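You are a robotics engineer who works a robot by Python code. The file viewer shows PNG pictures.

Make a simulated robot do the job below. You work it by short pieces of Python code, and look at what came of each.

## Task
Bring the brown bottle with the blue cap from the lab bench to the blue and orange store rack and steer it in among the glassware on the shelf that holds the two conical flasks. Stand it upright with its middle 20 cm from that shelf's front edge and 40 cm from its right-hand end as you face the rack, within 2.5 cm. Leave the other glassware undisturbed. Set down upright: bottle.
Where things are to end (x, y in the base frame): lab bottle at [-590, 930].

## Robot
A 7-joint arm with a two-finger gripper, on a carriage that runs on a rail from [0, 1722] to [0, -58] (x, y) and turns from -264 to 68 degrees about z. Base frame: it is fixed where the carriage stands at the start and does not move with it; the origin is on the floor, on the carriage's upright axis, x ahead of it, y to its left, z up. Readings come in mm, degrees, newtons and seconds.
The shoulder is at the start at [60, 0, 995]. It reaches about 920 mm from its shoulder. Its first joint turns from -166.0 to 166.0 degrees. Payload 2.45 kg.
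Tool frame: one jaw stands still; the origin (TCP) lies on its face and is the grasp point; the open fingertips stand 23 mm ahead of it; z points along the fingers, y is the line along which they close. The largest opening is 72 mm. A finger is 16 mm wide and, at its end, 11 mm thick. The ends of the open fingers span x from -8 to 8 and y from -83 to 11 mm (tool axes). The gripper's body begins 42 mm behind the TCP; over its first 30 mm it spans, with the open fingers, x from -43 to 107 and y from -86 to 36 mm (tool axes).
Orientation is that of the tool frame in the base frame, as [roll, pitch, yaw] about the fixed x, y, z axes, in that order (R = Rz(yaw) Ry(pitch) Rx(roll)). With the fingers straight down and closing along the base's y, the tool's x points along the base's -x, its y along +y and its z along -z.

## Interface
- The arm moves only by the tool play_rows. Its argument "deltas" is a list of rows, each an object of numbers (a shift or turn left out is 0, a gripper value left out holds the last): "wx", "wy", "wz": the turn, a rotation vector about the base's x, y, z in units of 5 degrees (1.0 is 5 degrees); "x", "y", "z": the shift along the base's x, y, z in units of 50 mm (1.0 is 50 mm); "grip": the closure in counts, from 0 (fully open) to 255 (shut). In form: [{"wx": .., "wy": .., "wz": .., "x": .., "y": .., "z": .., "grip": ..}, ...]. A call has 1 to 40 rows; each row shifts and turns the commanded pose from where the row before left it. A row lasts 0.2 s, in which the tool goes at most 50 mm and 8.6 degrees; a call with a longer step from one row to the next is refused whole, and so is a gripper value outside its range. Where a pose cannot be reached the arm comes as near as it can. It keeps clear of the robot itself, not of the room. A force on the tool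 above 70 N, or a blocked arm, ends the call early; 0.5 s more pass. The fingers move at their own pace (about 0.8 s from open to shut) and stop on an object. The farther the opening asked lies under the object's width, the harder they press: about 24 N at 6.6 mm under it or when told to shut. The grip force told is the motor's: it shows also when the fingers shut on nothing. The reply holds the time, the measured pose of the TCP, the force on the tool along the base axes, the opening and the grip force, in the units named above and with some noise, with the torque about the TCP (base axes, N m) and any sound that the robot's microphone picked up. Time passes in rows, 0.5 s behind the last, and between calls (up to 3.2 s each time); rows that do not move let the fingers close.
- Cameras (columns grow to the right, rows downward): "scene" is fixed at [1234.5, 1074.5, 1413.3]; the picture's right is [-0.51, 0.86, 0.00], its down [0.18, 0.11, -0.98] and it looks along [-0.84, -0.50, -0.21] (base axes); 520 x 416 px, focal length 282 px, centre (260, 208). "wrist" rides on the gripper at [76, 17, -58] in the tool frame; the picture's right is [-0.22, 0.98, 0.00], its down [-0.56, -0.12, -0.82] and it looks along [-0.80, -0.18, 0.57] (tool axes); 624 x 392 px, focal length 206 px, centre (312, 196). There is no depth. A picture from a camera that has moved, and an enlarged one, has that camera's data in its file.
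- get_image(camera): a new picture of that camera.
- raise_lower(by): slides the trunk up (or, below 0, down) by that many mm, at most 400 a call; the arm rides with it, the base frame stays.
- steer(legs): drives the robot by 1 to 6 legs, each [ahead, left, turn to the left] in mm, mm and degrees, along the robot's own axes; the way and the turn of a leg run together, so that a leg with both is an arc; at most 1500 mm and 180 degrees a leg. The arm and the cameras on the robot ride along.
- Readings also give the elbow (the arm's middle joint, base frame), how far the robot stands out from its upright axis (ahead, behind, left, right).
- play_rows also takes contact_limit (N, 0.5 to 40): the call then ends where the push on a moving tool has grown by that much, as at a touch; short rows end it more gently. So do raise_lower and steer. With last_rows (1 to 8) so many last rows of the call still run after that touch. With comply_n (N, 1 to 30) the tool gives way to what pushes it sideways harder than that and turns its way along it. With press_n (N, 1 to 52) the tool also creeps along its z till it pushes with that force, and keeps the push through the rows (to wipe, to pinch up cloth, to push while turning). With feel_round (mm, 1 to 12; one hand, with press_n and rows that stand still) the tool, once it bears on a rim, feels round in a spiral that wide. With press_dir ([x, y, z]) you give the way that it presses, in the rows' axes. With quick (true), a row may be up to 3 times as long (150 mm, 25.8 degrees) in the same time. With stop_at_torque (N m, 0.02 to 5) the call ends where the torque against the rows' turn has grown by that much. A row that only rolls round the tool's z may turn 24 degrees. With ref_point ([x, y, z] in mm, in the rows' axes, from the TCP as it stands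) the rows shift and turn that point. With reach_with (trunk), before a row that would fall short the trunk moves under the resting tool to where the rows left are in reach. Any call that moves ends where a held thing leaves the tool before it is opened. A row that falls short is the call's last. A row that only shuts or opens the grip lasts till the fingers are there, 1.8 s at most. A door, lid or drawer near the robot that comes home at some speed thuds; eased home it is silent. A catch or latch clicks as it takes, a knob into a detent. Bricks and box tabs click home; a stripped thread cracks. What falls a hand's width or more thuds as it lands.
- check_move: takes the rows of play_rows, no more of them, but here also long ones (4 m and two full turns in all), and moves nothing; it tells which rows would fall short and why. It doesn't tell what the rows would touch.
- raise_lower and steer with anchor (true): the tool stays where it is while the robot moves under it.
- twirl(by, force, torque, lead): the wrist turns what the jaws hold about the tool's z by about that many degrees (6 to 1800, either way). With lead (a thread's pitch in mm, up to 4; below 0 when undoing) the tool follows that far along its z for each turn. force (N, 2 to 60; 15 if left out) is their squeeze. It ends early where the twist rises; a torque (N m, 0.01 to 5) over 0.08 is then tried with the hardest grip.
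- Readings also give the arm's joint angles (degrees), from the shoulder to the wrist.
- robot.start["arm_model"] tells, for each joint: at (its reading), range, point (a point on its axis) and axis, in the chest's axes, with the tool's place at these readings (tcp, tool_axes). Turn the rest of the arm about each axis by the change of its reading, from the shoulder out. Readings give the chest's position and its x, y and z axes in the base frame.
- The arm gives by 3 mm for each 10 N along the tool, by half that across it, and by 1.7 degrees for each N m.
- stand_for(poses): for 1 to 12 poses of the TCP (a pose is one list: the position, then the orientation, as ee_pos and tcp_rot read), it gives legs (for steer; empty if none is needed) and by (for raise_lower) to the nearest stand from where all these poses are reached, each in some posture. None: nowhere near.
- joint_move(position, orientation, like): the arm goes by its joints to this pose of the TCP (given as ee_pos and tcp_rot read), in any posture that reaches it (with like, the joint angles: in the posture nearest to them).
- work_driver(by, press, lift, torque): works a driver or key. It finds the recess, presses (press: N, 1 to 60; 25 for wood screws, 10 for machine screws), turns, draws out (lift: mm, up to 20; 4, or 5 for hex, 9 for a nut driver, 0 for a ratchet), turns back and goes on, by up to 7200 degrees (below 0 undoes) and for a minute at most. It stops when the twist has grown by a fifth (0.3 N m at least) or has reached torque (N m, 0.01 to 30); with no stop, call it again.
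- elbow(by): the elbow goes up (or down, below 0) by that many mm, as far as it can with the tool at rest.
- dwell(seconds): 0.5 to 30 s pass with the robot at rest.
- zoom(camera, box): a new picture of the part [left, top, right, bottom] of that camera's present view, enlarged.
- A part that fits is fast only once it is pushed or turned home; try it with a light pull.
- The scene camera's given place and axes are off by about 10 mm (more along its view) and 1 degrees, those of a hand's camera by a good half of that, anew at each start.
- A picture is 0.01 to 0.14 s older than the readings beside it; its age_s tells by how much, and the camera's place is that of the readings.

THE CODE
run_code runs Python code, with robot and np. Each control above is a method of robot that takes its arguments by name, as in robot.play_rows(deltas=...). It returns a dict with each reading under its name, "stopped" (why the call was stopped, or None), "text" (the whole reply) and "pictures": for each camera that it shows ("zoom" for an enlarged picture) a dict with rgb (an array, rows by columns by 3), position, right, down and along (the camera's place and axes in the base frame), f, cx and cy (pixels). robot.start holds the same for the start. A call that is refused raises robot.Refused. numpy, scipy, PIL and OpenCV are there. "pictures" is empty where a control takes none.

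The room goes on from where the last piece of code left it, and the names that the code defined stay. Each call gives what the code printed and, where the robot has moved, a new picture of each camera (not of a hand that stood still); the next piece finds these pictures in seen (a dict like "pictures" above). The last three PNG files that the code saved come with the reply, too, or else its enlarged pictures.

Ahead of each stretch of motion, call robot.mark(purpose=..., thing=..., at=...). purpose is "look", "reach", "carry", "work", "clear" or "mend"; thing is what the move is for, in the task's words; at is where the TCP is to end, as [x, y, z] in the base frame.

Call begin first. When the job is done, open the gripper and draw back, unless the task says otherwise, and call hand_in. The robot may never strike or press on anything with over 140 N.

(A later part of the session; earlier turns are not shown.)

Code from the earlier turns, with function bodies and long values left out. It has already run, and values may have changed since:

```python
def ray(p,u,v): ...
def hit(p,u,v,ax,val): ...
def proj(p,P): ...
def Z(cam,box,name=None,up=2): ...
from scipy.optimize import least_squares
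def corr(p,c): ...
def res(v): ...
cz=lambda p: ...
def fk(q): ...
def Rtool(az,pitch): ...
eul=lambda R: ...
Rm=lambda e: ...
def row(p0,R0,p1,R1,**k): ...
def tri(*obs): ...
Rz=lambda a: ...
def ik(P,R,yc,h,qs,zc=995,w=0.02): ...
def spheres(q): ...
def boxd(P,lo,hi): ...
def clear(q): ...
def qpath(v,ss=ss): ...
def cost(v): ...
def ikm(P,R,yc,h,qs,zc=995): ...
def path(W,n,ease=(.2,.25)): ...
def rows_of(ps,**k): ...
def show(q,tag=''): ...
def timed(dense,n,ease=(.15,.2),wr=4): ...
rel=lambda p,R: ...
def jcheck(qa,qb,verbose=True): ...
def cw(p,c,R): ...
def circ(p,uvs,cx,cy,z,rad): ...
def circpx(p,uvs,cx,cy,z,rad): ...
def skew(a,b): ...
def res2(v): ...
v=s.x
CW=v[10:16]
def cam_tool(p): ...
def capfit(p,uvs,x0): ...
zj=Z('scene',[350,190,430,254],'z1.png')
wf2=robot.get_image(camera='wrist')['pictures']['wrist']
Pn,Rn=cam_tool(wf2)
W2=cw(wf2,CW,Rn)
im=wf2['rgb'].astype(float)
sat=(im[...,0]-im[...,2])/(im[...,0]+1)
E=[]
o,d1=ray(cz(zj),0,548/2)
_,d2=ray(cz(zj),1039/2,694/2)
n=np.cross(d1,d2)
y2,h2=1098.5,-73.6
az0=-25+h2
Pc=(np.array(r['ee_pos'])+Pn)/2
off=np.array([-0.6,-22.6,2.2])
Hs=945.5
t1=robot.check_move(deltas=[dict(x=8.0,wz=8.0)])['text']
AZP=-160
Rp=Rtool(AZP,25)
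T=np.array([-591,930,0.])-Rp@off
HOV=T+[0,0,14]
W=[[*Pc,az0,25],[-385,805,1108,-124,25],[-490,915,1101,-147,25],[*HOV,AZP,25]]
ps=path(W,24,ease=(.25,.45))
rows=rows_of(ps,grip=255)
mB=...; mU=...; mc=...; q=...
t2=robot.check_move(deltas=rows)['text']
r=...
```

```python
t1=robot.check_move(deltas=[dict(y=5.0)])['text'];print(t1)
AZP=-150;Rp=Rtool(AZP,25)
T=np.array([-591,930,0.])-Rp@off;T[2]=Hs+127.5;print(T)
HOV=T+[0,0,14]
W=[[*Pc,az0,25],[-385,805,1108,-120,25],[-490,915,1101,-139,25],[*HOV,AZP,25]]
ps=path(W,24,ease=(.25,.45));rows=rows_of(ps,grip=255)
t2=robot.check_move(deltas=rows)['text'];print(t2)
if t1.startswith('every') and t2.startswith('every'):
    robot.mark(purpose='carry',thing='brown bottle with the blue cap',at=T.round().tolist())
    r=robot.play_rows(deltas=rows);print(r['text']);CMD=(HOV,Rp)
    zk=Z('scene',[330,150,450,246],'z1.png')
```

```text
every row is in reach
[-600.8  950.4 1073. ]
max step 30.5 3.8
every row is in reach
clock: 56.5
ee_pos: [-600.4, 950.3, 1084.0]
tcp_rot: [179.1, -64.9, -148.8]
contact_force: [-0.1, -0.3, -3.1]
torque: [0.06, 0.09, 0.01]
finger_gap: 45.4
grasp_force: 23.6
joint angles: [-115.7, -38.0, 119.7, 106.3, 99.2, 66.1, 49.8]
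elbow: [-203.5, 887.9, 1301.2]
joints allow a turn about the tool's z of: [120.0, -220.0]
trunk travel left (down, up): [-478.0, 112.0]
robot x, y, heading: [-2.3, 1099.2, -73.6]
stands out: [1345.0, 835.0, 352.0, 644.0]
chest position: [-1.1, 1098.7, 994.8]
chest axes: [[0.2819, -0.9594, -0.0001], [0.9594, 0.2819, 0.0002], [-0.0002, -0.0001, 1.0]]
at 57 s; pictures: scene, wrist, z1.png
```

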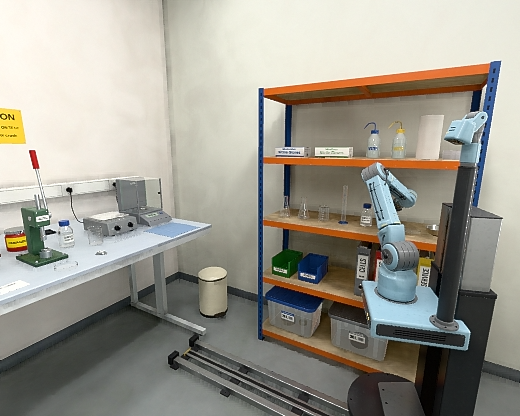

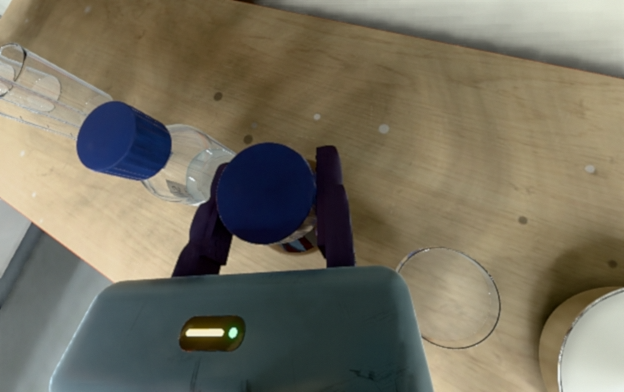

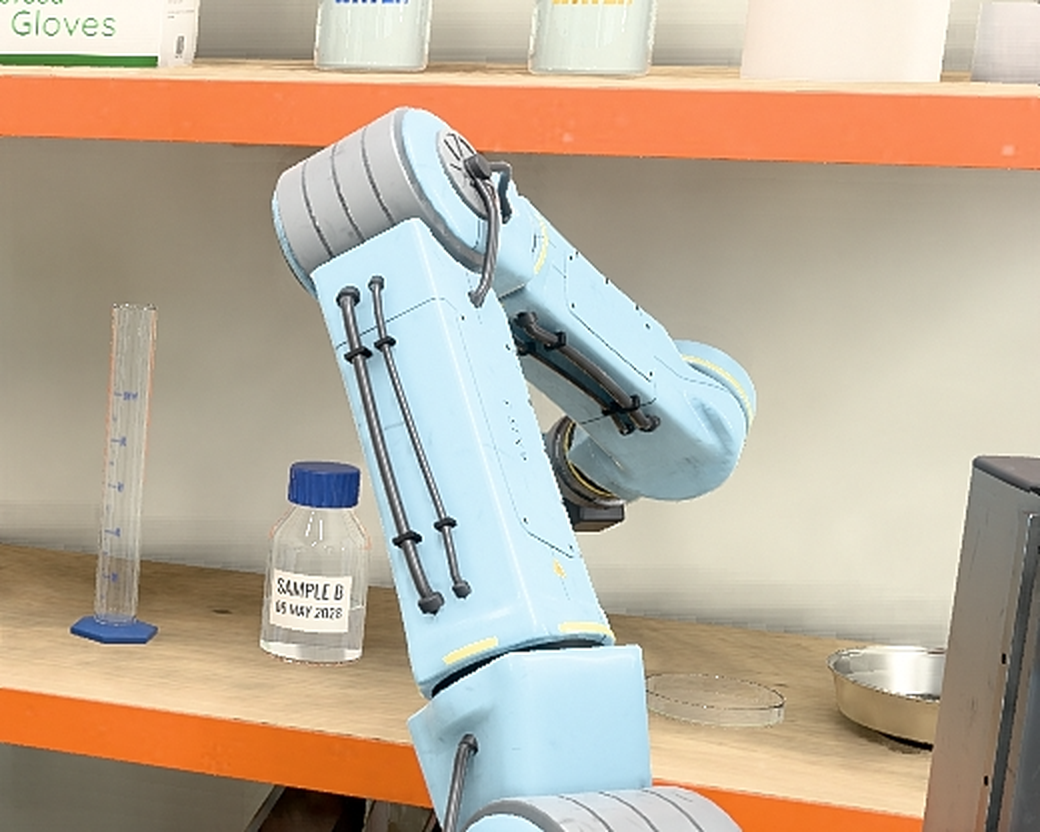

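```python
w3=seen['wrist'];Pn,Rn=cam_tool(w3);W3=cw(w3,CW,Rn);bc=Pn+Rn@off
print('bottle',bc,eul(Rn),'edge',hit(W3,2,199,2,Hs),hit(W3,110,280,2,Hs),'petri',hit(W3,446,297,2,Hs+15),'B cap',hit(W3,107,137,2,Hs+140))
print('spot',tri((W3,384,129),(cz(zj),558/2,442/2)),tri((W3,218,97),(cz(zj),72/2,397/2)))
if np.hypot(*(bc[:2]-[-591,930]))<6:
    r=robot.play_rows(deltas=[dict(z=-d/50,grip=255) for d in(3,3,2,1.5,1.5,1.2,1.2,1.2,1.2,1.2,1.2)],contact_limit=3.5);print(r['text'])
```

```text
bottle [-589.7  930.7 1086. ] [ 179.   -64.9 -148.8] edge [-392.4  431.5  945.5] [-391.6  707.4  945.5] petri [-570.6 1073.9  960.5] B cap [-578.9  809.3 1085.5]
spot (array([-711.1,  957.7,  949.1]), [2.0, 2.0]) (array([-682.2,  727.5,  947.4]), [2.0, 2.0])
clock: 58.4
ee_pos: [-599.3, 951.7, 1076.0]
tcp_rot: [179.7, -65.0, -149.5]
contact_force: [-0.2, -0.5, -3.2]
torque: [0.01, -0.03, -0.01]
finger_gap: 45.4
grasp_force: 23.7
joint angles: [-115.2, -38.8, 120.3, 106.9, 100.4, 67.1, 48.3]
elbow: [-207.2, 888.9, 1302.1]
joints allow a turn about the tool's z of: [130.0, -220.0]
trunk travel left (down, up): [-478.0, 112.0]
robot x, y, heading: [-2.3, 1099.2, -73.6]
stands out: [1345.0, 835.0, 352.0, 643.0]
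chest position: [-1.1, 1098.8, 994.8]
chest axes: [[0.2819, -0.9594, 0.0], [0.9594, 0.2819, 0.0002], [-0.0002, -0.0001, 1.0]]
stopped in row 7: the force on the tool changed by as much as was asked; the commanded pose now lies on the row's line, as far along as the tool got
at 58 s; pictures: scene, wrist
```

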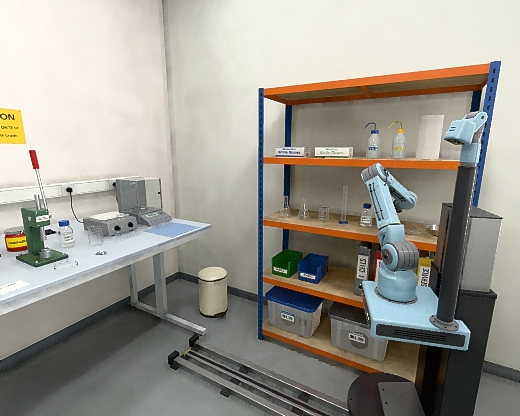

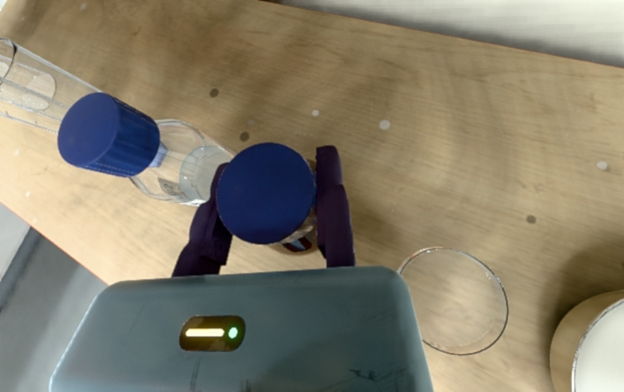

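```python
r=robot.play_rows(deltas=[dict(z=-1.2/50,grip=255),dict(grip=255),dict(grip=255)]);print(r['text'])
w4=Z('wrist',[150,100,400,257],'z1.png');Pn,Rn=cam_tool(w4);print(Pn,Pn+Rn@off)
```

```text
clock: 59.0
ee_pos: [-599.4, 951.9, 1075.9]
tcp_rot: [179.9, -65.1, -149.7]
contact_force: [0.7, 0.8, -1.1]
mean force: [0.49, 0.45, -0.6]
torque: [0.01, -0.05, 0.01]
finger_gap: 45.4
grasp_force: 23.9
joint angles: [-115.1, -38.8, 120.3, 106.9, 100.4, 67.2, 48.3]
elbow: [-207.2, 888.9, 1302.1]
joints allow a turn about the tool's z of: [130.0, -220.0]
trunk travel left (down, up): [-478.0, 112.0]
robot x, y, heading: [-2.3, 1099.2, -73.6]
stands out: [1345.0, 835.0, 352.0, 643.0]
chest position: [-0.9, 1098.9, 994.9]
chest axes: [[0.2819, -0.9594, 0.0], [0.9594, 0.2819, 0.0], [0.0, 0.0, 1.0]]
[-599.8  953.2 1076.8] [-589.9  932.8 1075.3]
at 59 s; pictures: scene, wrist, z1.png
```

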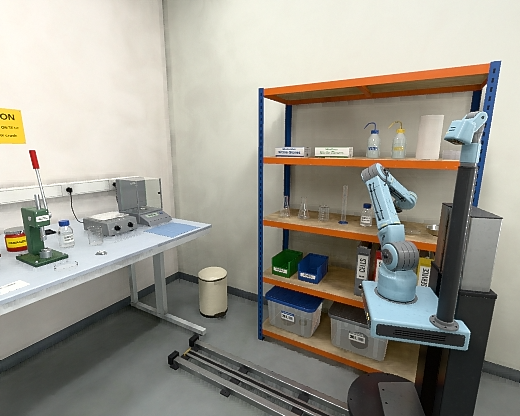

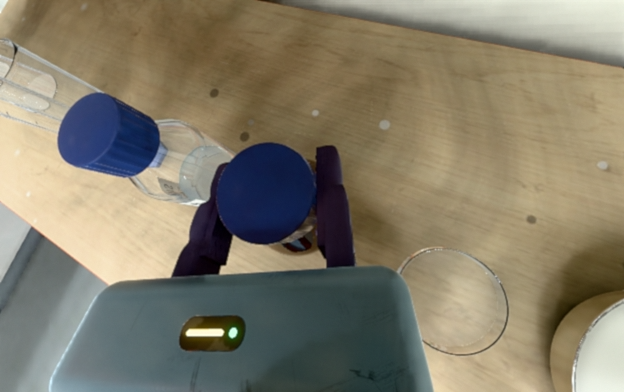

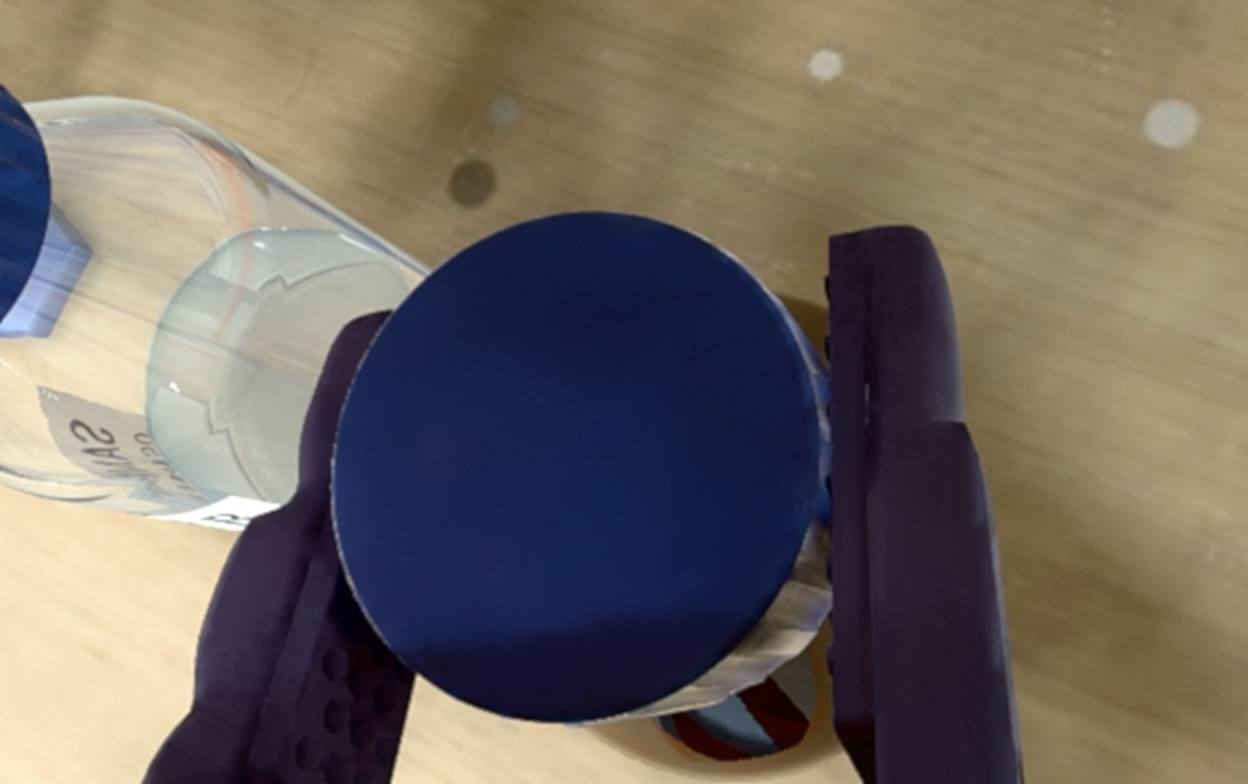

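```python
Ps=np.array(r['ee_pos']);A=Ps+Rp[:,1]*7
END=np.array([-360,1010,1145.])
W=[[*A,AZP,25],[*(A+Rp[:,1]*3-Rp[:,2]*60),AZP,25],[*END,AZP,25]]
ps=path(W,13,ease=(.4,.3))
rows=[dict(grip=0),row(Ps,Rp,Ps+Rp[:,1]*4,Rp,grip=0),row(Ps+Rp[:,1]*4,Rp,A,Rp,grip=0)]+rows_of(ps,grip=0)
q=np.array(r['joint angles']);mB=mU=mc=999
for p,R in ps:
    q,e=ik(p,R,y2,h2,q);S,rr=spheres(q);S=S@Rz(h2).T+[0,y2,995]
    mB=min(mB,(boxd(S,np.array([-580,809,946]),np.array([-580,809,1088]))-rr-24).min())
    mU=min(mU,(boxd(S,np.array([-850,127,1328]),np.array([-390,1330,1370]))-rr).min());mc=min(mc,clear(q))
t2=robot.check_move(deltas=rows)['text'];print(q,mB,mU,mc,t2)
if t2.startswith('every') and mB>25 and mU>35:
    robot.mark(purpose='clear',thing='brown bottle with the blue cap',at=END.tolist())
    r=robot.play_rows(deltas=rows);print(r['text'])
    w5=Z('wrist',[200,0,500,188],'z1.png');zl=Z('scene',[260,170,380,260],'z2.png');zm=Z('scene',[45,195,135,275],'z3.png',up=1)
```

```text
max step 28.1 0.0
[-125.4   18.5  128.4  140.1  100.7   21.9   41.2] 39.132045083743904 50.58861501174664 20.304495707271883 every row is in reach
clock: 63.2
ee_pos: [-360.4, 1010.3, 1143.5]
tcp_rot: [179.9, -65.1, -149.6]
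contact_force: [0.3, -0.4, 0.3]
torque: [0.02, 0.02, 0.01]
finger_gap: 71.5
grasp_force: 0.1
joint angles: [-130.5, 20.4, 125.1, 140.1, 104.2, 18.9, 38.4]
elbow: [56.7, 1155.7, 1378.7]
joints allow a turn about the tool's z of: [190.0, -210.0]
trunk travel left (down, up): [-478.0, 112.0]
robot x, y, heading: [-2.3, 1099.2, -73.6]
stands out: [1345.0, 835.0, 352.0, 502.0]
chest position: [-0.7, 1098.1, 993.7]
chest axes: [[0.2819, -0.9594, 0.0], [0.9594, 0.2819, 0.0], [0.0, 0.0, 1.0]]
at 63 s; pictures: scene, wrist, z1.png, z2.png, z3.png
```

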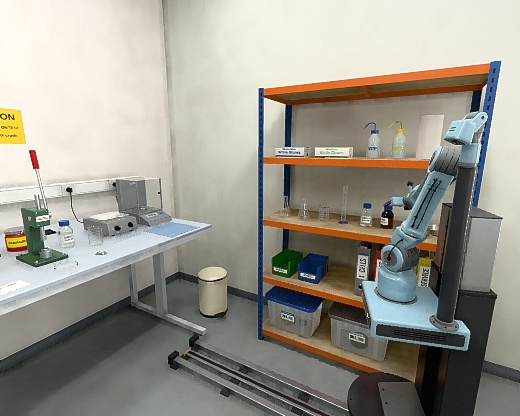

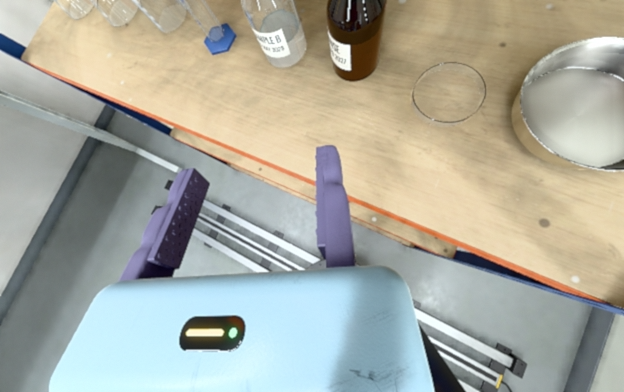

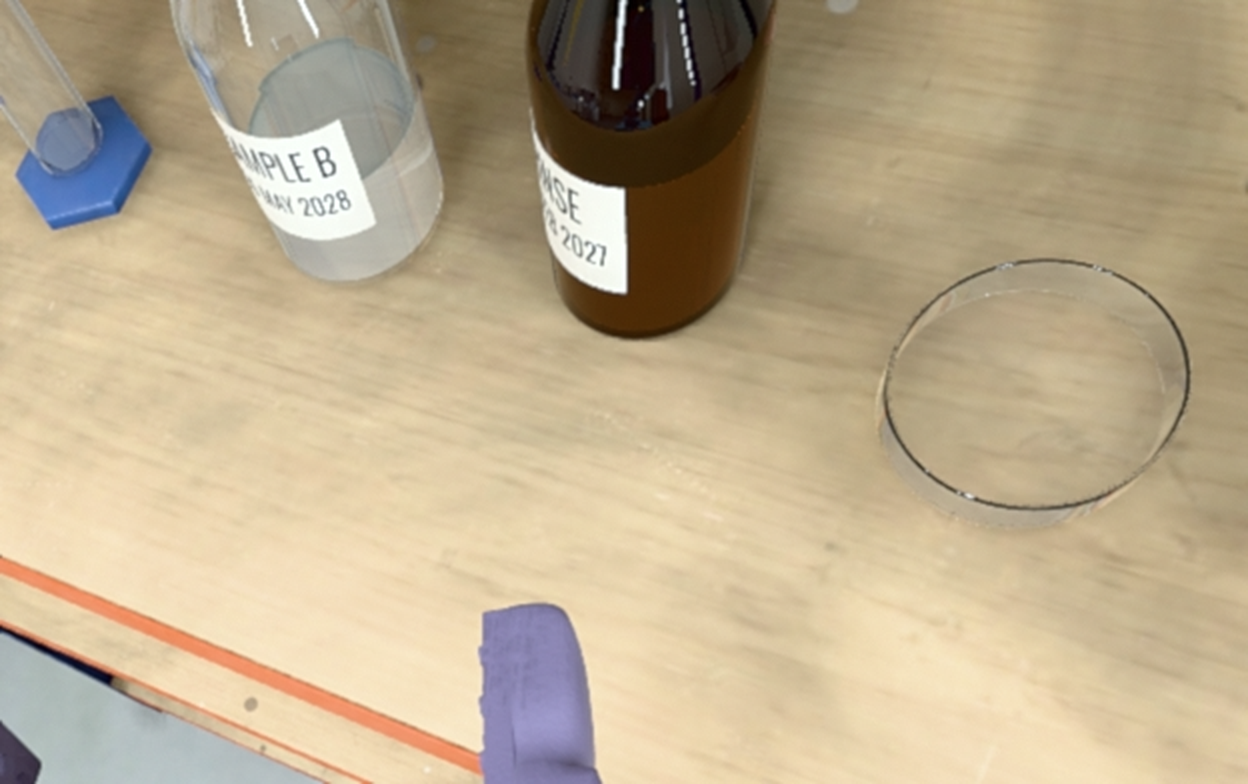

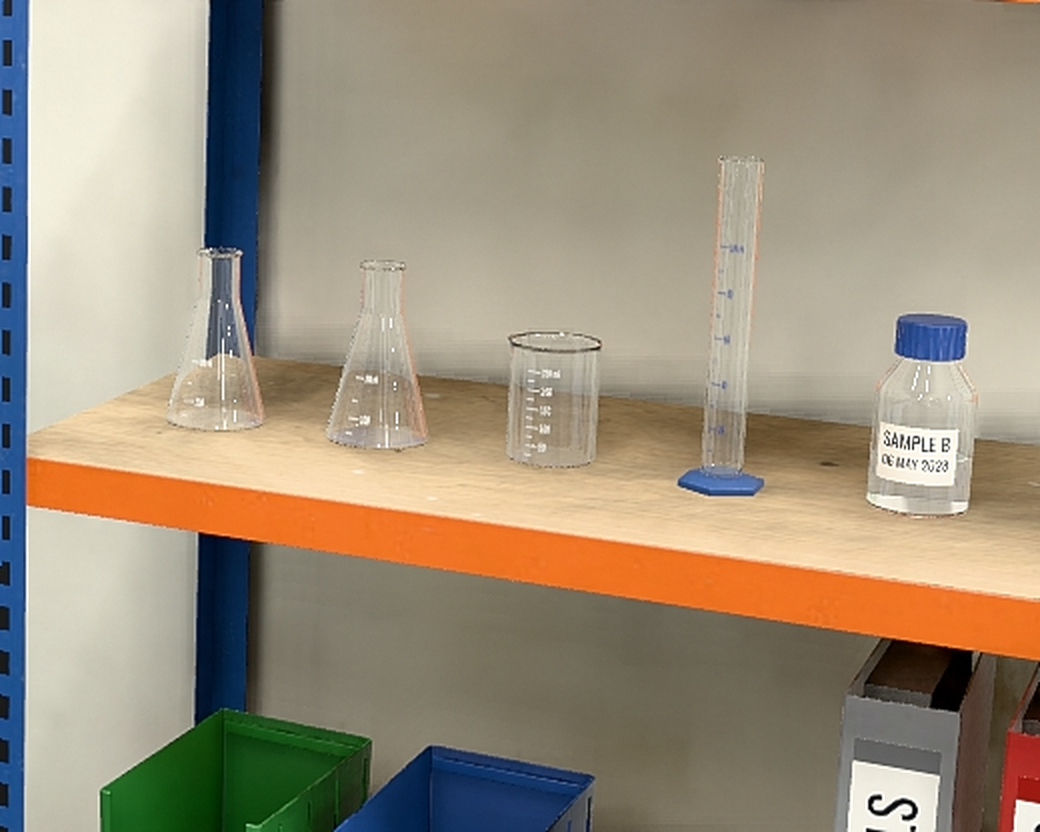

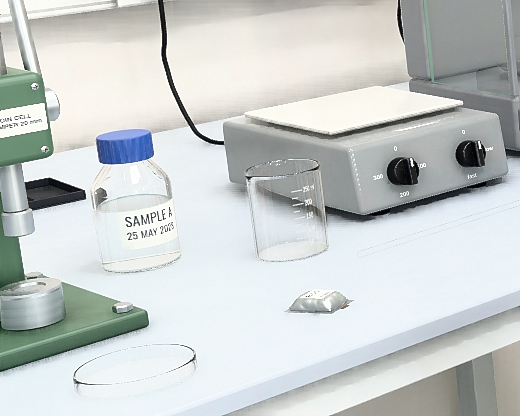

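```python
Pn,Rn=cam_tool(w5);W5=cw(w5,CW,Rn);Hs=947.5
s=least_squares(lambda x:circpx(W5,[(555,280),(590,326),(635,338),(700,316),(738,270)],*x,Hs+2,33.5),[-590,930]);print('base',s.x,s.fun)
W6=cw(seen['wrist'],CW,Rn)
print('edge',hit(W5,0,556/2,2,Hs),hit(W5,478/2,753/2,2,Hs),'post inner',hit(W6,607,302,2,Hs),'rack end',v[8])
zn=Z('scene',[350,190,430,254],'z1.png');zo=Z('scene',[380,100,520,212],'z2.png')
print(proj(cz(zn),[-590,930,Hs+140])*2,proj(cz(zn),[-590,930,Hs])*2,'self clearance',clear(np.array(r['joint angles'])))
```

```text
base [-590.4  931.6] [ 1.1 -0.3 -0.1 -0.3  1.1]
edge [-392.6  728.5  947.5] [-393.9  952.6  947.5] post inner [-395.3 1300.9  947.5] rack end 1329.1088661152635
[503.4 207.4] [474.7 495.9] self clearance 20.9188509904061
at 63 s; pictures: z1.png, z2.png
```

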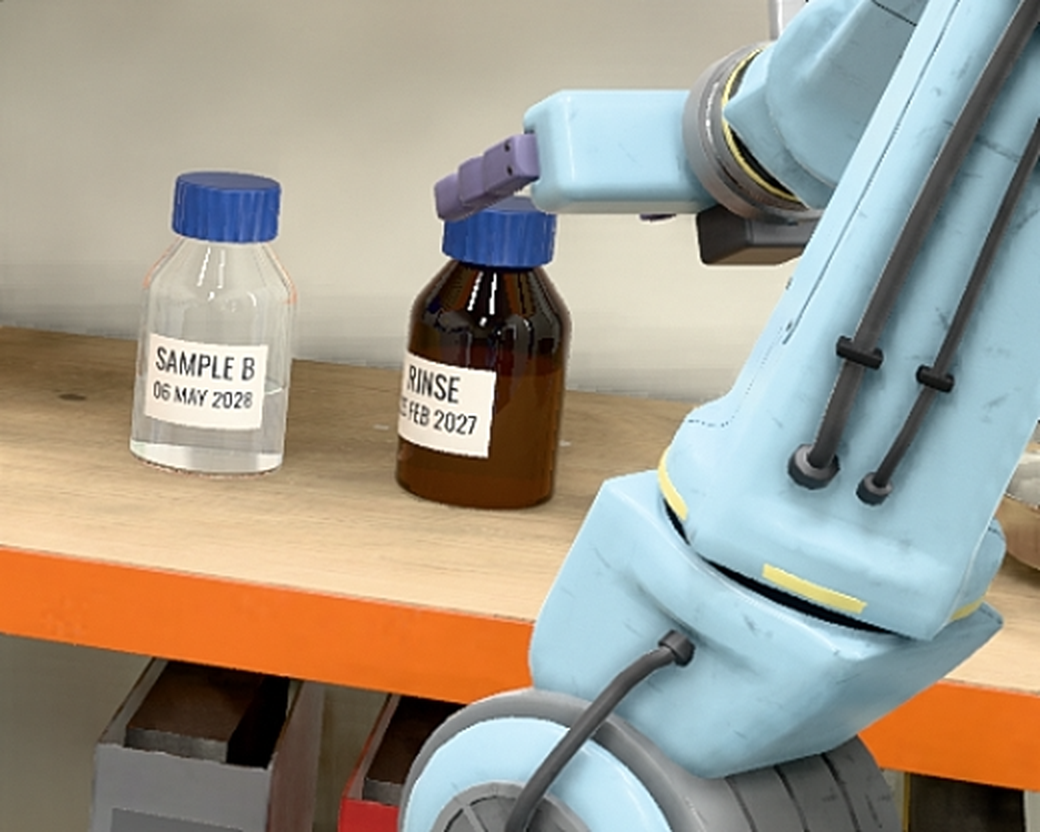

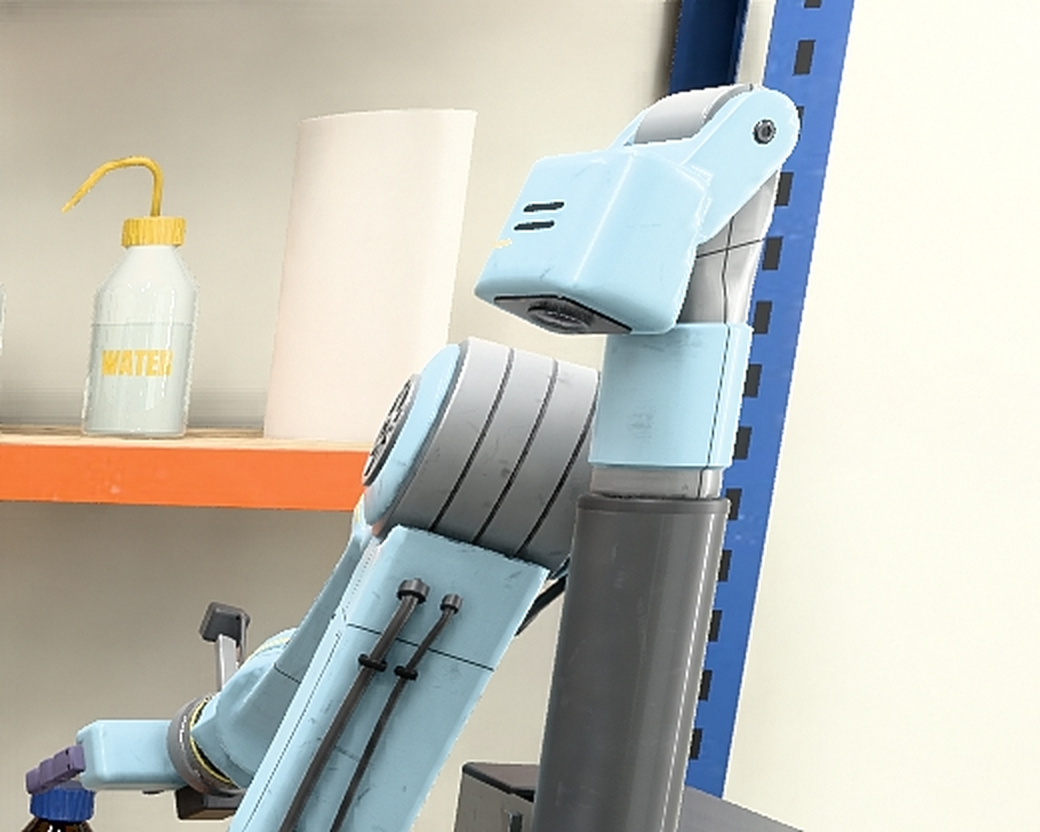

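Request:
hand_in()

```text
Handed in.
```

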